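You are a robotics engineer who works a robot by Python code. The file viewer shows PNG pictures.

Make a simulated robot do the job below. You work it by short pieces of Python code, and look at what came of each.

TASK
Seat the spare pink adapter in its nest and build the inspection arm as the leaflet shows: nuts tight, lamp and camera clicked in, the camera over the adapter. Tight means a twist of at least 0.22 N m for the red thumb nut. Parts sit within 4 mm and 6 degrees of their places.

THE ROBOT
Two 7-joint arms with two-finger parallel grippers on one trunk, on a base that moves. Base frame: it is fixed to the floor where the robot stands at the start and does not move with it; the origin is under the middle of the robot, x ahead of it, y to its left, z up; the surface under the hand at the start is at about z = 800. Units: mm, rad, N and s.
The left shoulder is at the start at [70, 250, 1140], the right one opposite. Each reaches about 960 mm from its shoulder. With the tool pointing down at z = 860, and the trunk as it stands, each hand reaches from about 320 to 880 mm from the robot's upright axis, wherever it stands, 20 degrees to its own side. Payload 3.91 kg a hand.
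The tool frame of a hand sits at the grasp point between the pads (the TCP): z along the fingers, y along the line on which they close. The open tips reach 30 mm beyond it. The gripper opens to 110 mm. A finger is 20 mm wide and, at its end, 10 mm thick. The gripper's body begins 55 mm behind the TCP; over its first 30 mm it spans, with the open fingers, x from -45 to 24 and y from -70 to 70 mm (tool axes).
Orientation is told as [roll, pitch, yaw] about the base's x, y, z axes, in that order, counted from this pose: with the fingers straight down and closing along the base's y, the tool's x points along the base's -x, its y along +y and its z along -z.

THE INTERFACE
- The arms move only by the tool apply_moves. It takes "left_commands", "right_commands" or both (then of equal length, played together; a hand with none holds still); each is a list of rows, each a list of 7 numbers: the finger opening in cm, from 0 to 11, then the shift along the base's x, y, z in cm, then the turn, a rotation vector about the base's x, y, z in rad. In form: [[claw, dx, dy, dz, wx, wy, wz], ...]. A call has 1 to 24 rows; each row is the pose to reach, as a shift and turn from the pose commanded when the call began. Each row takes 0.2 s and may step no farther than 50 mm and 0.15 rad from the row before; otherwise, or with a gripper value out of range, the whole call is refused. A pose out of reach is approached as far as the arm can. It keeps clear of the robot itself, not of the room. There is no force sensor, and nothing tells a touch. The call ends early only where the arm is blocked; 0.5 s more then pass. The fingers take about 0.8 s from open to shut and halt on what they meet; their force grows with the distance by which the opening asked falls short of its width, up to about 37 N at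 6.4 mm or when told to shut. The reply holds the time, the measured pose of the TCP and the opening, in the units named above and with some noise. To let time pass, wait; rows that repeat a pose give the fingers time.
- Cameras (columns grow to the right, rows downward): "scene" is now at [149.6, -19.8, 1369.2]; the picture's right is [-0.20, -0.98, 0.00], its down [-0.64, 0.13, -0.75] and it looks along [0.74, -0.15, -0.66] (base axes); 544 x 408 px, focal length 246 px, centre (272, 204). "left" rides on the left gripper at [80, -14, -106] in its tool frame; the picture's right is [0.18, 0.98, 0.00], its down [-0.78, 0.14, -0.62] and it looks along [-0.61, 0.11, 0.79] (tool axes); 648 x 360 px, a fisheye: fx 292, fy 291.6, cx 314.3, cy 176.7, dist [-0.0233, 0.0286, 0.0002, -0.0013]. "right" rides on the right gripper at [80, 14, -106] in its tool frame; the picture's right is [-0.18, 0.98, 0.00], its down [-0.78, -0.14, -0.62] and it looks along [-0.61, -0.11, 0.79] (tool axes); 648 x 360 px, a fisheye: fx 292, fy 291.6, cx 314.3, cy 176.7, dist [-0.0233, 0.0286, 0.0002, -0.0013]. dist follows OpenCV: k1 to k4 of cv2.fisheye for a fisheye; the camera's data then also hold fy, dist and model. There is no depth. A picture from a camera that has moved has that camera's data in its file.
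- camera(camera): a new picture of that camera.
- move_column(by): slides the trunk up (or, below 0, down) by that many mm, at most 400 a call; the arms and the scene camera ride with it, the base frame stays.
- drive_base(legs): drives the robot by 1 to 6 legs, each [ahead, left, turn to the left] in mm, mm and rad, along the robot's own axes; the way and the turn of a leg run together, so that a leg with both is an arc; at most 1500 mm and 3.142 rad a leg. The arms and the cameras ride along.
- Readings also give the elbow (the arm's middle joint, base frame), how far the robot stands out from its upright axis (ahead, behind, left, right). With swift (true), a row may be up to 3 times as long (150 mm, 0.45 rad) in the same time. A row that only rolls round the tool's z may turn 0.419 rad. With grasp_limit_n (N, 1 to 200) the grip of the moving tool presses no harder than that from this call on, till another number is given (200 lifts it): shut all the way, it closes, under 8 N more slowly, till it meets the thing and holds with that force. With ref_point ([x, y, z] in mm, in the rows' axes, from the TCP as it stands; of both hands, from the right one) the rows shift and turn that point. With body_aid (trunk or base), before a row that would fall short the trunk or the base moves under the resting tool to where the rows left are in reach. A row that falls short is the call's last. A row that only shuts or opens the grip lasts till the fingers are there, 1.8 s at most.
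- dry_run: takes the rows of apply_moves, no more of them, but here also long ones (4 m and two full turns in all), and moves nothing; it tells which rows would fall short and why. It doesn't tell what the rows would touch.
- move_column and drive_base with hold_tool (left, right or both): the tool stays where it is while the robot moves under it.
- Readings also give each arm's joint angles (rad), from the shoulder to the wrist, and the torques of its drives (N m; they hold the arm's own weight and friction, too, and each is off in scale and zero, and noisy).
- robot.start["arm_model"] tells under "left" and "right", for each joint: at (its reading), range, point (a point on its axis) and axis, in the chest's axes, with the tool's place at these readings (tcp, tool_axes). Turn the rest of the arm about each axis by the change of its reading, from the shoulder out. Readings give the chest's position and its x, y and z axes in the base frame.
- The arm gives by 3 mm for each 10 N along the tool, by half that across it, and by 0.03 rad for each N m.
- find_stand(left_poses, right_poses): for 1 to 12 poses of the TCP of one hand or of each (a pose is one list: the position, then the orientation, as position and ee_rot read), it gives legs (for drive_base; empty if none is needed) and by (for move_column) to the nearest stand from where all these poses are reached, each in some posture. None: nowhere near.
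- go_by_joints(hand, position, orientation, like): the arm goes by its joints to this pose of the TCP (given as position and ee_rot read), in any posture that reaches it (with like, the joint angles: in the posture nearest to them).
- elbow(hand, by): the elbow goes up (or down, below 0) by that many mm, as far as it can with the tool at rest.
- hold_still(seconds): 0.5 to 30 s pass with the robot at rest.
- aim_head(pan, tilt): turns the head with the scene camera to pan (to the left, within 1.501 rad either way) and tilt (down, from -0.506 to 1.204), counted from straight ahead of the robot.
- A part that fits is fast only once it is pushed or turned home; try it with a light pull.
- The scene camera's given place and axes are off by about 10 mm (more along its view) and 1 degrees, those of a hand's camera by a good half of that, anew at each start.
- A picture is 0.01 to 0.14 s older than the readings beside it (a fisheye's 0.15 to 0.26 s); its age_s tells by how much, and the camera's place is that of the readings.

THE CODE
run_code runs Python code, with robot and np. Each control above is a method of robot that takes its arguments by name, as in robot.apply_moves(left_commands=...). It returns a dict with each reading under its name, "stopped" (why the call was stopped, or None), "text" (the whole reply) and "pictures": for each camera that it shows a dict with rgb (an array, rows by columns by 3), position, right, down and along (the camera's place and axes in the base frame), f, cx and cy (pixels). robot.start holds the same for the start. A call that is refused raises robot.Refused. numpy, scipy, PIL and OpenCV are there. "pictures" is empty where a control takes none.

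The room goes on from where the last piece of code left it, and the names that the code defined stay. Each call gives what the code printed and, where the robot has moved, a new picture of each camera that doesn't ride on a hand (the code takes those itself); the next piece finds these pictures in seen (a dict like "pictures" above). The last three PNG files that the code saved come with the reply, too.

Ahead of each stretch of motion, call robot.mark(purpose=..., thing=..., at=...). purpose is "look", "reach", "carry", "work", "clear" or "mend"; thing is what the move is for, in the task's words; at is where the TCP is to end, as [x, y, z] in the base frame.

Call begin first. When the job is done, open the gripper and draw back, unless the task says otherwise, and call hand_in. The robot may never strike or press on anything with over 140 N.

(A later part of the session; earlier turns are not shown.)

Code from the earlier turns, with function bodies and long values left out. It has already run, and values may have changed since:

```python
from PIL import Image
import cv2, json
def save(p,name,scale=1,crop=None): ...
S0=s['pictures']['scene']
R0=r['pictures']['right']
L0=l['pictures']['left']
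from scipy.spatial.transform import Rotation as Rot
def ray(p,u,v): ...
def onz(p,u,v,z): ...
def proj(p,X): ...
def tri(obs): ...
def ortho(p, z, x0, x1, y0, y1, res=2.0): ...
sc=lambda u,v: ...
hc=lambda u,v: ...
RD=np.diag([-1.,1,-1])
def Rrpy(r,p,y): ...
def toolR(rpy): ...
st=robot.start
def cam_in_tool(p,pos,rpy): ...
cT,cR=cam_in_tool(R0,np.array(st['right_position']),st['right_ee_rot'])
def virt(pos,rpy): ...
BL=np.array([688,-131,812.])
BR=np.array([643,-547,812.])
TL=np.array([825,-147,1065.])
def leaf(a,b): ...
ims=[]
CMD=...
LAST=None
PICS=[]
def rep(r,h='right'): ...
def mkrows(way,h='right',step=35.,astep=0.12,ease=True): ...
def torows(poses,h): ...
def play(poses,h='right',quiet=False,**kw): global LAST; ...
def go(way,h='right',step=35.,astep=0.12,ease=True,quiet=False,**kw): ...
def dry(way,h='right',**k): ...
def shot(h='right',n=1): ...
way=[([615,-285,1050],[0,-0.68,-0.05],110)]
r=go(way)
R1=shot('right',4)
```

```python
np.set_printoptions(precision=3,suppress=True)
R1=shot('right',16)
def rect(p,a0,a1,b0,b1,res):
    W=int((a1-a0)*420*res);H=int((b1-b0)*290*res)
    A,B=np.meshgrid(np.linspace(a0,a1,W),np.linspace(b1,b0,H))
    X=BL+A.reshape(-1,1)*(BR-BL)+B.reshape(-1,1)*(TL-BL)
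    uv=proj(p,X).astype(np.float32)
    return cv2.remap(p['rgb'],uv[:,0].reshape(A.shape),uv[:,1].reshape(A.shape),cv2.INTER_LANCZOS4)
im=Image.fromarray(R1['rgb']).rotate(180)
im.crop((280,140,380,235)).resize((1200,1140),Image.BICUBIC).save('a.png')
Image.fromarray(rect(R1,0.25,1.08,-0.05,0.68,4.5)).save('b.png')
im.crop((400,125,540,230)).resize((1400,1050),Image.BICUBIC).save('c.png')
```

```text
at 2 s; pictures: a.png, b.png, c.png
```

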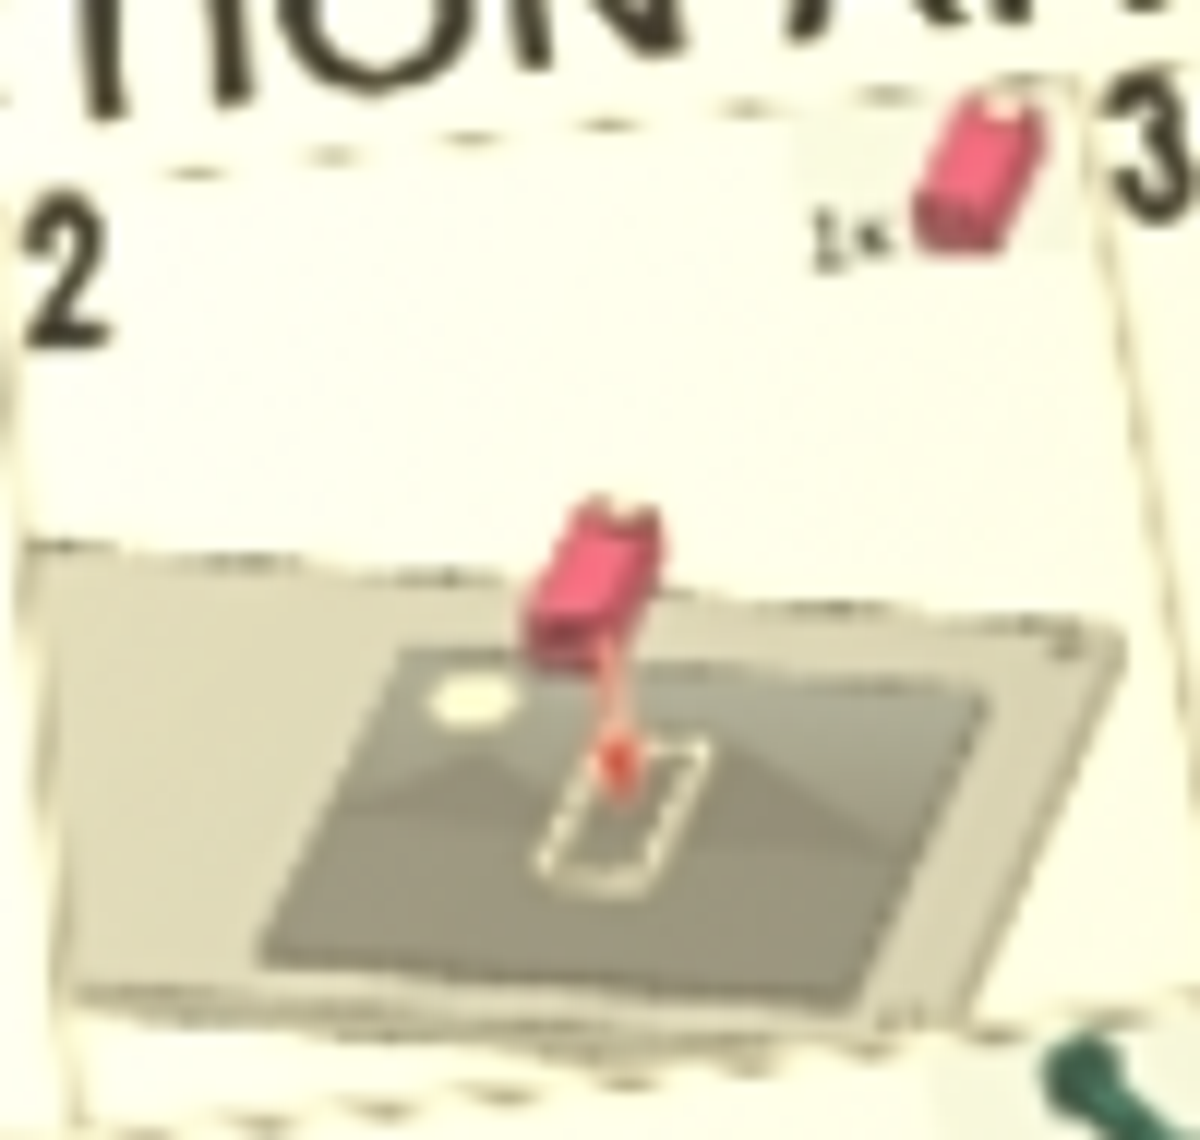

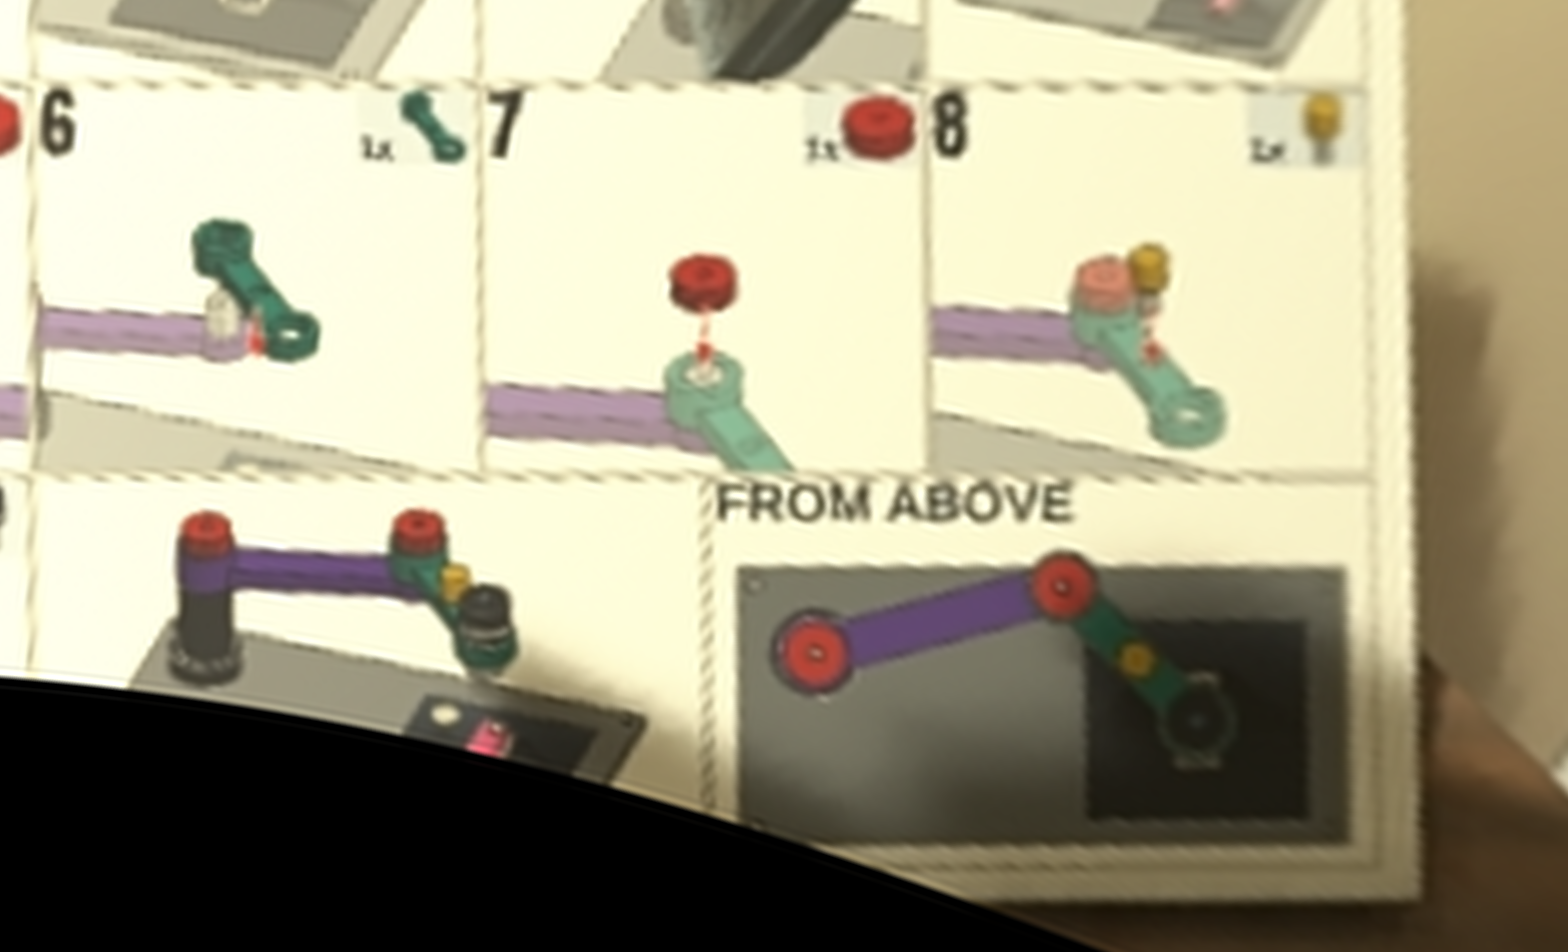

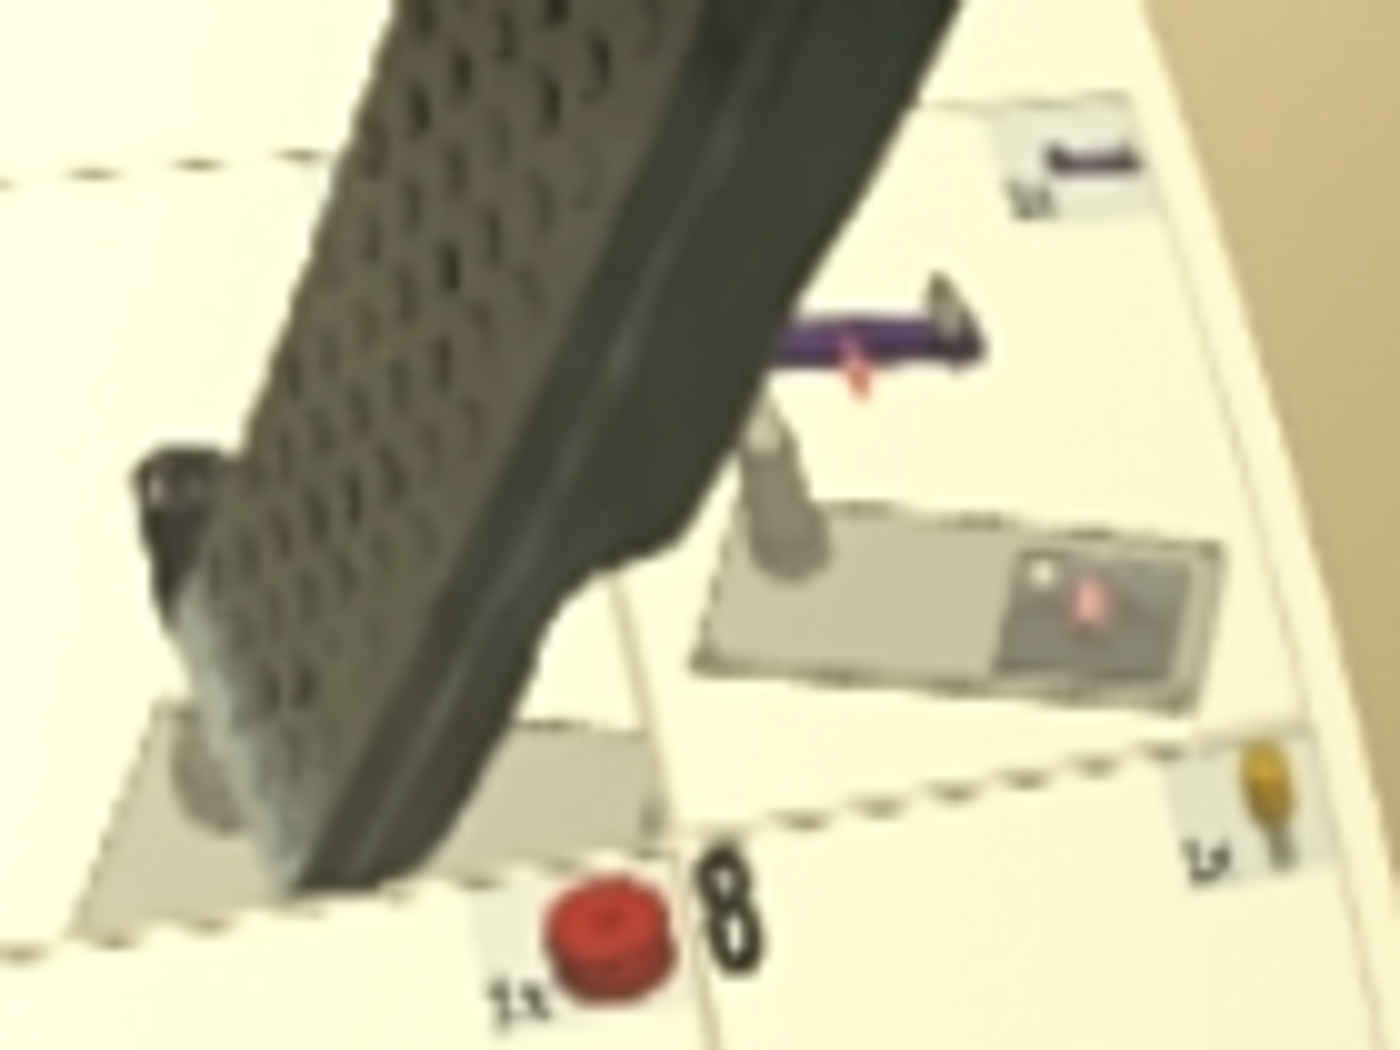

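```python
def dryabs(way,h='right'):
    poses=[(np.array(p,float),Rrpy(*o),w) for p,o,w in way]
    r=robot.dry_run(**{h+'_commands':torows(poses,h)}); print(r['text']); return r
dryabs([([560,-120,1000],[0,-0.2,0.7],60),([510,50,920],[0,0,1.47],60),([510,50,835],[0,0,1.47],60),([510,50,960],[0,0,1.47],60),([480,-200,1000],[0,0,0.7],60),([510,-470,860],[0,0,-0.1],60)])
dryabs([([560,-120,1000],[0,-0.2,-0.7],60),([510,50,920],[0,0,-1.67],60),([510,50,835],[0,0,-1.67],60),([510,50,960],[0,0,-1.67],60),([480,-200,1000],[0,0,-2.4],60),([510,-470,860],[0,0,-3.1],60)])
rs=[robot.camera(camera='right') for _ in range(6)]
print(rs[0].keys())
for x in rs: print(x['pictures']['right']['position'],x['pictures']['right']['along'])
save(R0,'a.png',10,(465,50,520,85))
```

```text
right hand would fall short: row 2, 3, 4 (row 2: joint 7 at its end (1 is at the shoulder); short by 30.0 mm and 0.122 rad; another posture of the arm reaches the last pose; with body_aid the robot looks for a place from which the rows are in reach)
every row is in reach
dict_keys(['stopped', 'text', 'taken', 'pictures'])
[ 485.5 -261.8 1082.2] [ 0.96  -0.152 -0.235]
[ 485.5 -261.8 1082.2] [ 0.96  -0.152 -0.235]
[ 485.5 -261.8 1082.2] [ 0.96  -0.152 -0.235]
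[ 485.5 -261.8 1082.2] [ 0.96  -0.152 -0.235]
[ 485.5 -261.8 1082.2] [ 0.96  -0.152 -0.235]
[ 485.5 -261.8 1082.2] [ 0.96  -0.152 -0.235]
at 2 s; pictures: scene, a.png
```

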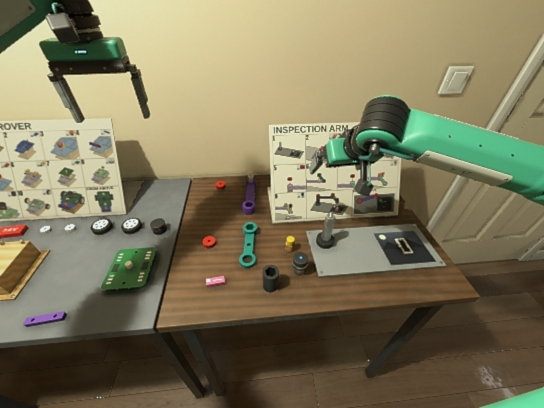

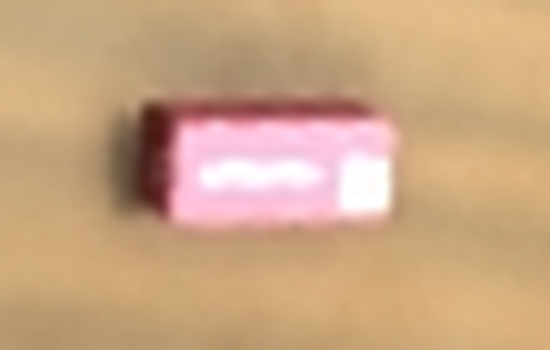

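```python
print(cam_in_tool(R1,np.array(LAST['right_position']),LAST['right_ee_rot']))
R0['cam']='right';R0['read']=(np.array(st['right_position']),np.array(st['right_ee_rot']));R0['q']=st['right_joint angles']
R1['read']=(np.array(LAST['right_position']),np.array(LAST['right_ee_rot']));R1['q']=LAST['right_joint angles']
_shot=shot
def shot(h='right',n=4):
    p=_shot(h,n)
    if h in CMD: p['read']=(np.array(LAST[h+'_position']),np.array(LAST[h+'_ee_rot']));p['q']=LAST[h+'_joint angles'];p['w']=LAST[h+'_width']
    return p
def show(p,name='a.png',s=2.5,crop=None): save(p,name,s,crop)
robot.mark(purpose='reach',thing='pink adapter',at=[510,50,835])
r=go([([540,-60,1000],[0,-0.15,-1.15],70),([510,50,915],[0,0,-1.67],55)])
R2=shot(); show(R2,s=3); S1=shot('scene',8)
print(cam_in_tool(R2,*R2['read']))
```

```text
(array([  80.373,   15.338, -105.713]), array([[-0.178, -0.776, -0.605],
       [ 0.984, -0.139, -0.111],
       [ 0.002, -0.615,  0.788]]))
t 7.2 pos [508.0, 49.6, 915.7] rot [0.003, -0.001, -1.667] w 54.8 stop None
  q [1.48, 0.223, -1.538, 1.744, -1.663, 1.599, 0.042] tq [18.95, 0.44, 11.43, 2.08, 0.15, 0.08, -0.03]
(array([  80.931,   14.499, -105.638]), array([[-0.179, -0.776, -0.605],
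       [ 0.984, -0.14 , -0.112],
       [ 0.002, -0.615,  0.789]]))
at 7 s; pictures: scene, a.png
```

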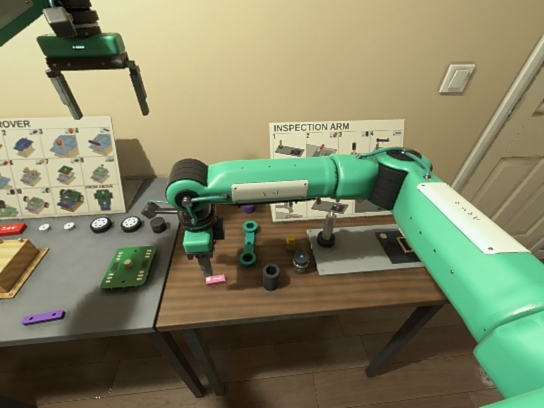

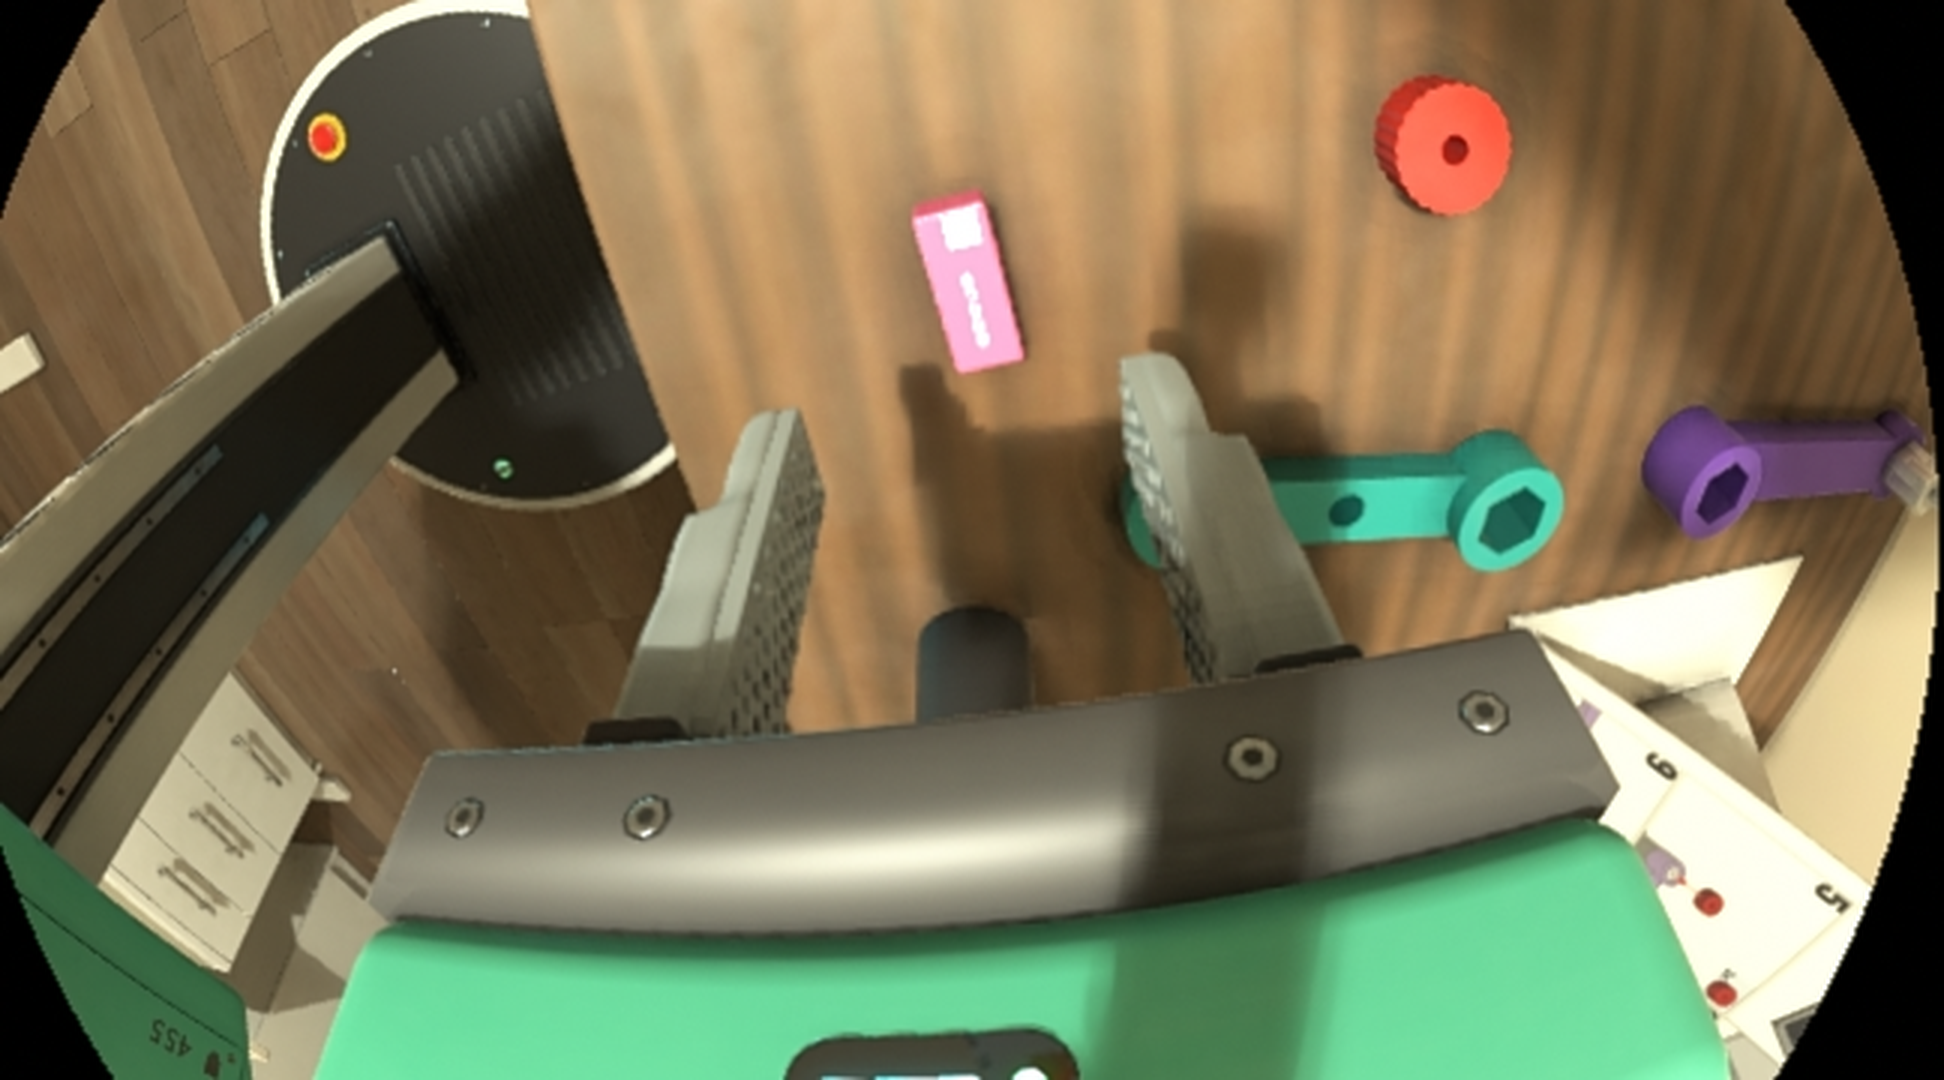

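```python
from PIL import ImageDraw
def zoom(p,box,s=8,name=None,curves=(),pts=(),grid=10,gain=1.0,gamma=1.0):
    x0,y0,x1,y1=[int(v) for v in box]
    a=p['rgb']
    if gain!=1 or gamma!=1: a=np.clip(255*(a/255.*gain)**gamma,0,255).astype(np.uint8)
    im=Image.fromarray(a).crop((x0,y0,x1,y1)).resize(((x1-x0)*s,(y1-y0)*s),Image.BICUBIC)
    d=ImageDraw.Draw(im); T=lambda u,v:((u-x0+.5)*s-.5,(v-y0+.5)*s-.5)
    if grid:
        for u in range((x0//grid+1)*grid,x1,grid):
            X=T(u,0)[0]; d.line([X,0,X,8],fill=(255,255,0)); d.text((X+2,8),str(u),fill=(255,255,0))
            for v in range((y0//grid+1)*grid,y1,grid):
                Y=T(0,v)[1]; d.line([X-2,Y,X+2,Y],fill=(0,255,255)); d.line([X,Y-2,X,Y+2],fill=(0,255,255))
        for v in range((y0//grid+1)*grid,y1,grid):
            Y=T(0,v)[1]; d.line([0,Y,8,Y],fill=(255,255,0)); d.text((10,Y-5),str(v),fill=(255,255,0))
    cols=[(0,255,0),(255,0,255),(0,128,255),(255,128,0),(255,0,0),(255,255,255)]
    for i,c in enumerate(curves): d.line([T(*q) for q in c],fill=cols[i%6],width=1)
    for q in pts:
        X,Y=T(*q); d.ellipse([X-1.5,Y-1.5,X+1.5,Y+1.5],fill=(255,0,0))
    if name: im.save(name)
    return im
def tile(ims,name,cols=2):
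    w=max(i.width for i in ims);h=max(i.height for i in ims);rows=(len(ims)+cols-1)//cols
    o=Image.new('RGB',(w*cols+4*(cols-1),h*rows+4*(rows-1)))
    for k,i in enumerate(ims): o.paste(i,((k%cols)*(w+4),(k//cols)*(h+4)))
    o.save(name)
def fingers(p,w):
    Rt=toolR(p['read'][1]);c=[]
    for s in (-1,1):
        pts=np.array([[10,s*w/2,-30],[10,s*w/2,30],[-10,s*w/2,30],[-10,s*w/2,-30],[-10,s*w/2,30],[10,s*w/2,30],[10,s*(w/2+10),30]])
        c.append(proj(p,p['read'][0]+pts@Rt.T))
    return c
zoom(R2,(220,50,430,210),8,'a.png',curves=fingers(R2,54.8))
tile([zoom(R0,(180,125,260,205),9,curves=fingers(R0,110)),zoom(R0,(405,95,485,175),9,curves=fingers(R0,110)),zoom(R1,(180,125,260,205),9,curves=fingers(R1,110)),zoom(R1,(405,95,485,175),9,curves=fingers(R1,110))],'b.png')
```

```text
at 7 s; pictures: a.png, b.png
```

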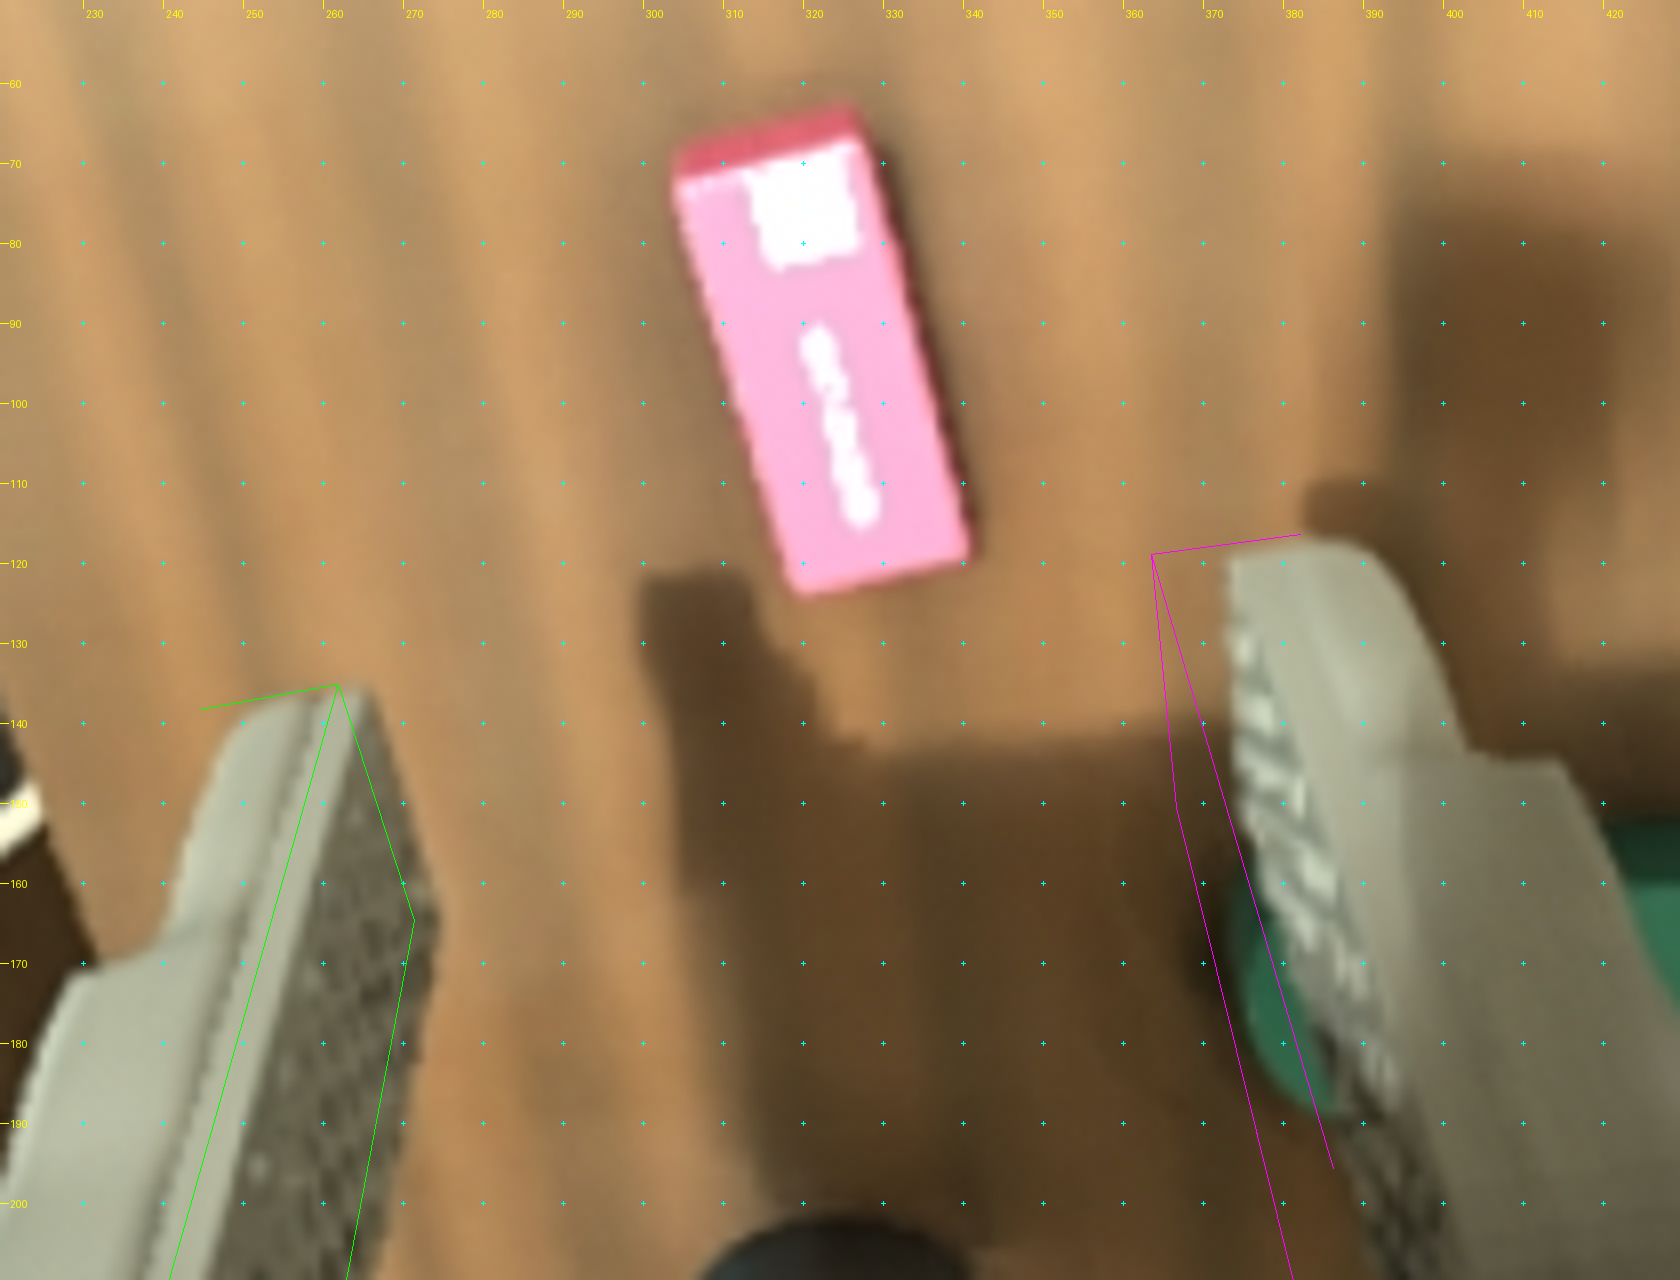

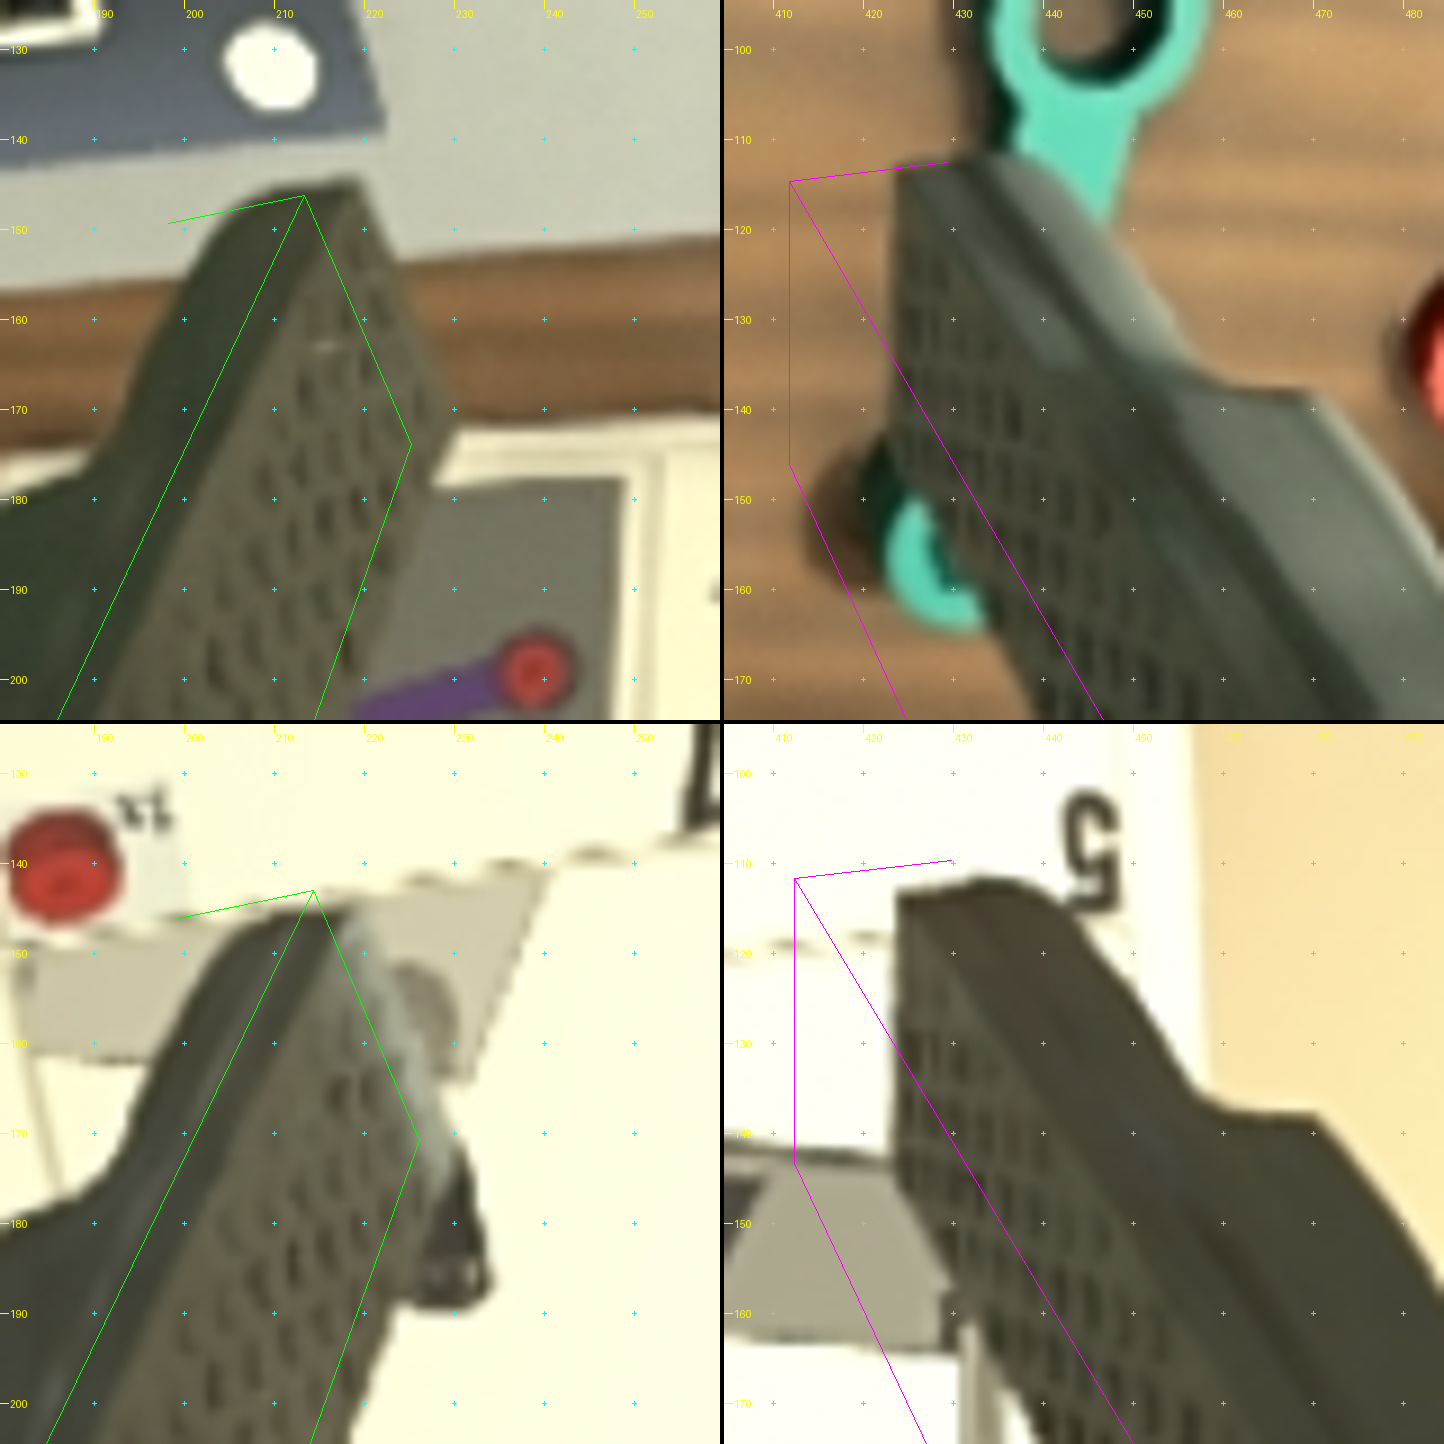

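```python
tile([zoom(R2,(450,15,520,85),10),zoom(R2,(470,130,540,200),10),zoom(R2,(535,125,605,195),10),zoom(R2,(490,175,560,245),10)],'a.png')
tile([zoom(R0,(460,100,530,170),10),zoom(R0,(380,155,450,225),10),zoom(R1,(435,0,505,70),10),zoom(R0,(275,100,345,170),10)],'b.png')
tile([zoom(R0,(400,25,470,95),10),zoom(R0,(340,45,410,135),8),zoom(R0,(150,80,220,150),10),zoom(R1,(15,0,85,70),10)],'c.png')
```

```text
at 7 s; pictures: a.png, b.png, c.png
```

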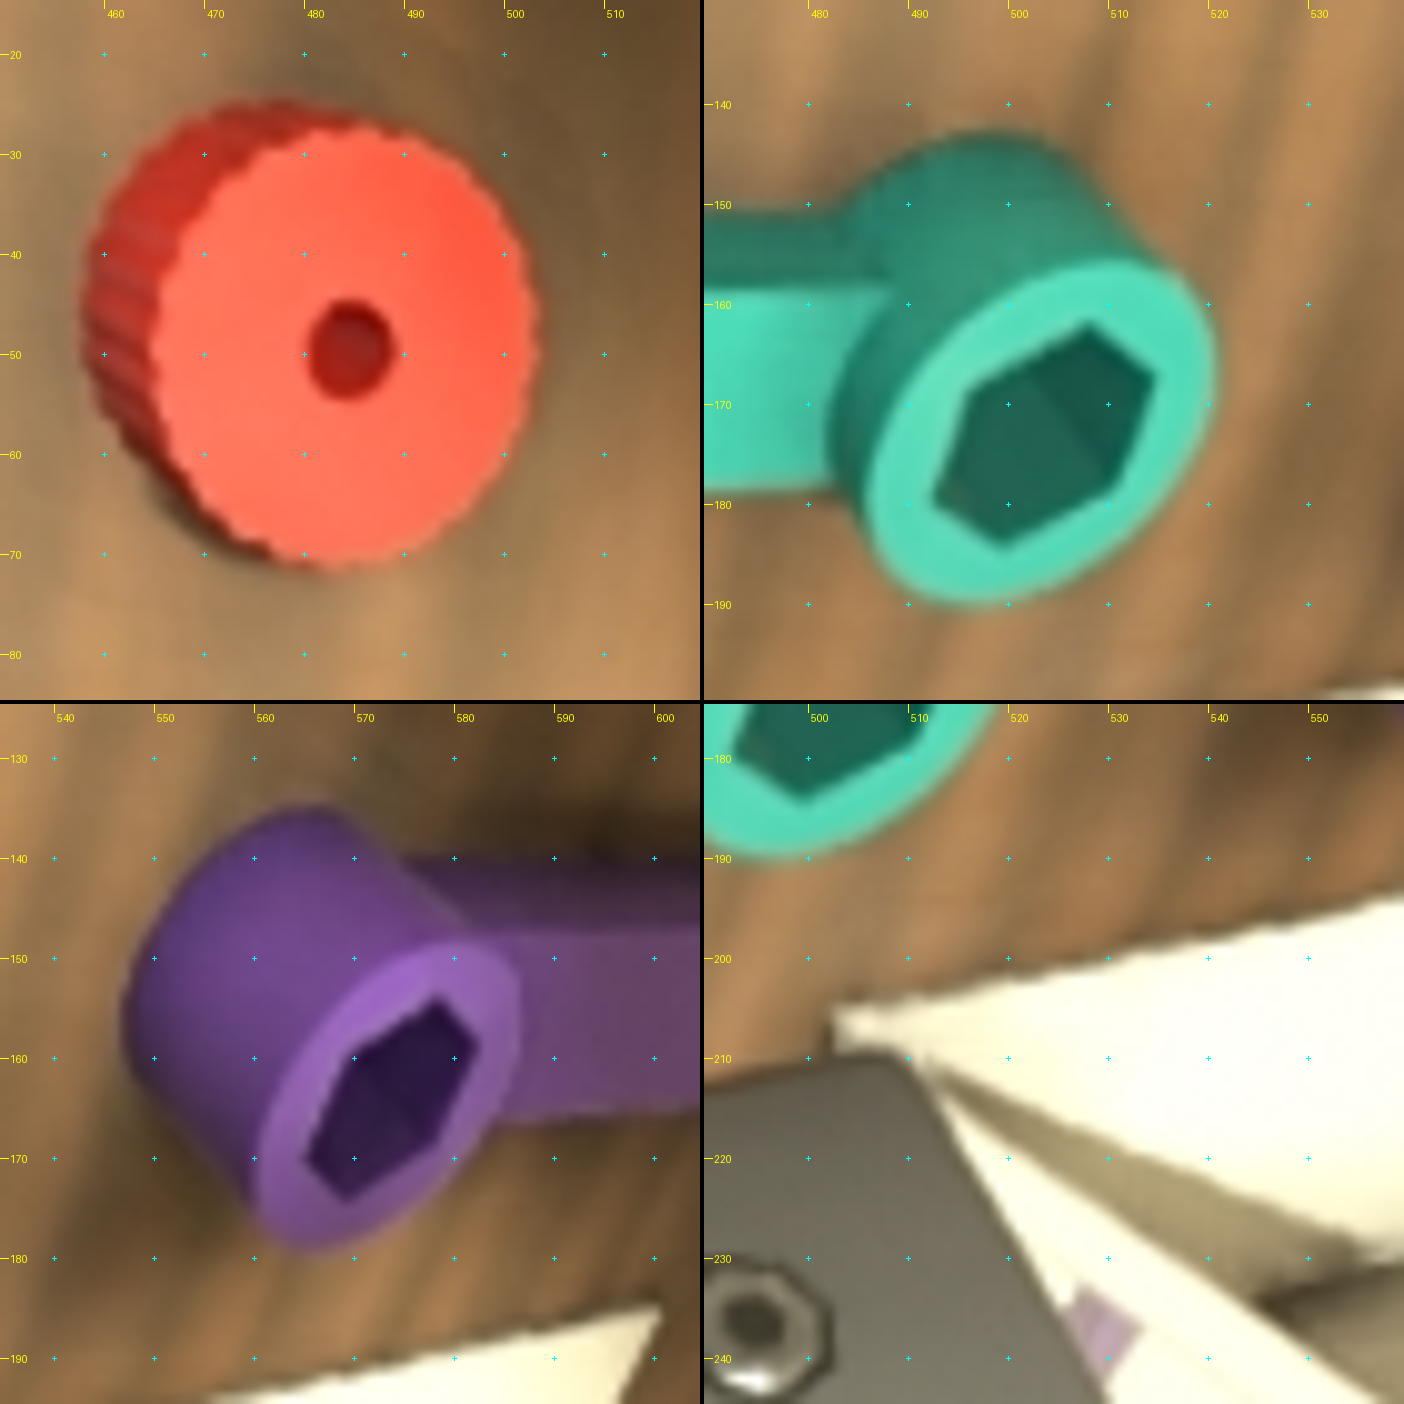

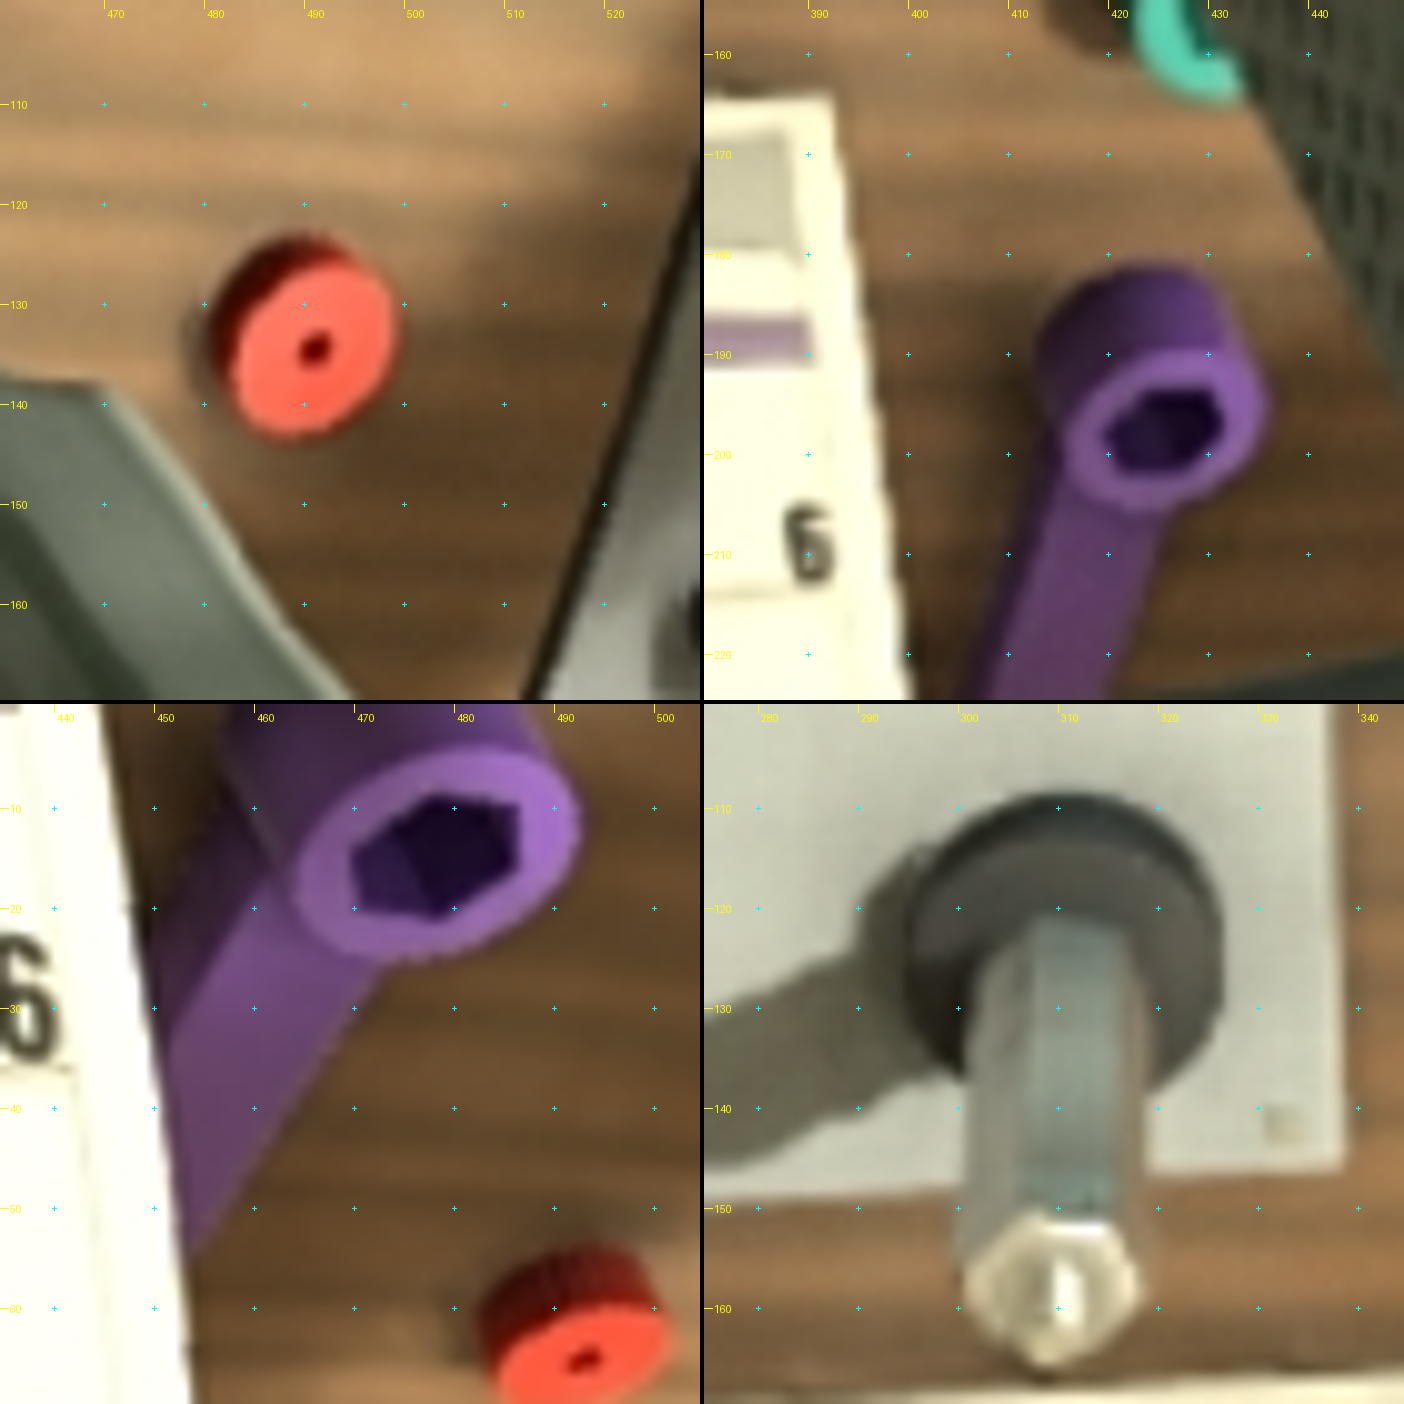

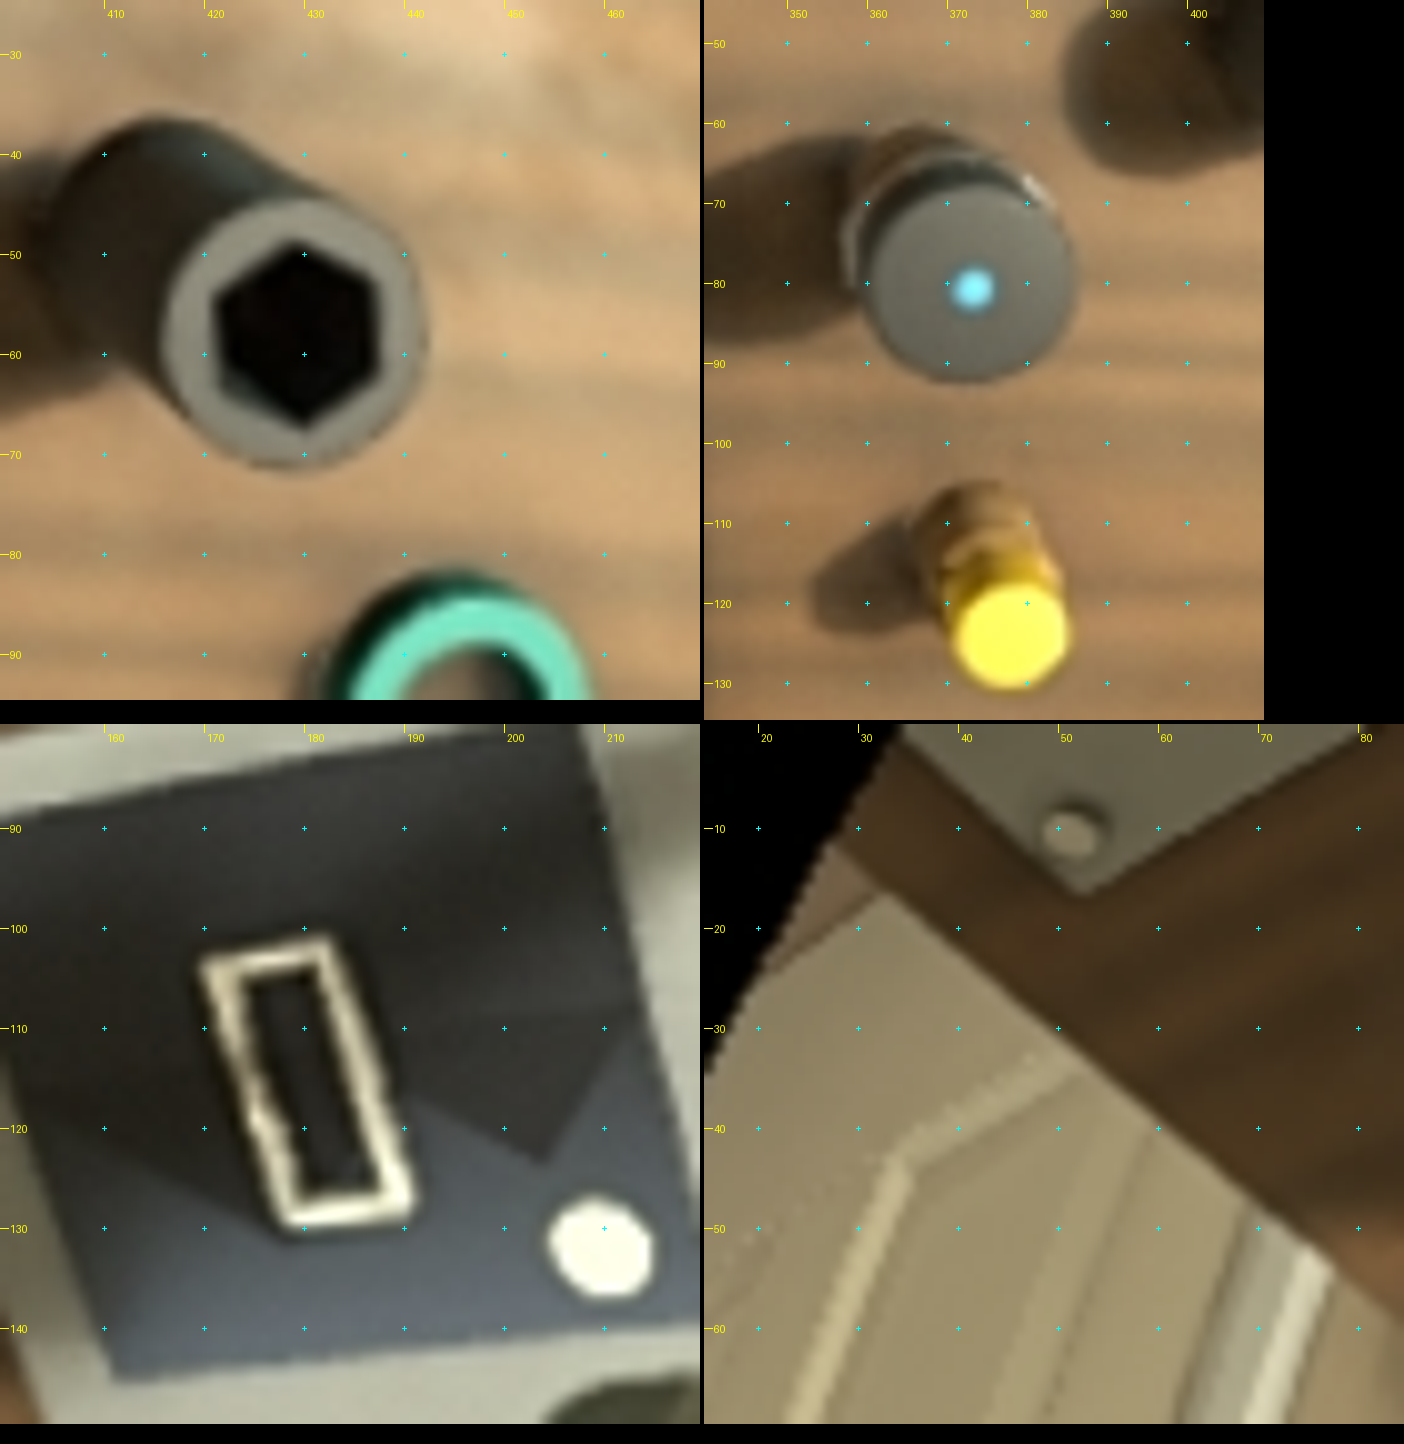

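```python
print(R2['position'],R2['right'],R2['read'])
for i in range(3):
    r=robot.hold_still(seconds=0.5); p=robot.camera(camera='right')['pictures']['right']
    print(r['right_position'],r['right_ee_rot'],p['position'],np.round(p['right'],4).tolist(),r['right_joint angles'],r['right_joint torques'],np.abs(p['rgb'].astype(float)-R2['rgb']).mean())
tile([zoom(R0,(140,135,200,195),10),zoom(R1,(160,10,220,70),10),zoom(R2,(530,230,590,290),10),zoom(R0,(475,45,515,85),15)],'a.png')
```

```text
[ 529.9  128.9 1021.3] [ 0.962 -0.273  0.002] (array([508. ,  49.6, 915.7]), array([ 0.003, -0.001, -1.667]))
[508.0, 49.5, 915.7] [0.003, -0.001, -1.669] [ 529.9  128.8 1021.4] [0.962, -0.273, 0.0018] [1.48, 0.223, -1.538, 1.744, -1.663, 1.599, 0.044] [18.84, 0.13, 11.31, 2.0, 0.03, 0.04, -0.03] 2.6332533150434383
[508.1, 49.5, 915.7] [0.003, -0.001, -1.669] [ 530.   128.8 1021.4] [0.962, -0.2731, 0.0017] [1.48, 0.223, -1.538, 1.744, -1.663, 1.599, 0.044] [18.84, -0.4, 11.37, 1.86, 0.03, 0.12, -0.02] 2.4996885002286238
[508.1, 49.5, 915.7] [0.003, -0.001, -1.669] [ 529.9  128.8 1021.3] [0.962, -0.2731, 0.0017] [1.48, 0.223, -1.538, 1.744, -1.663, 1.599, 0.044] [18.84, -0.26, 11.69, 1.9, 0.05, 0.09, 0.01] 10.155634144947417
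at 9 s; pictures: scene, a.png
```

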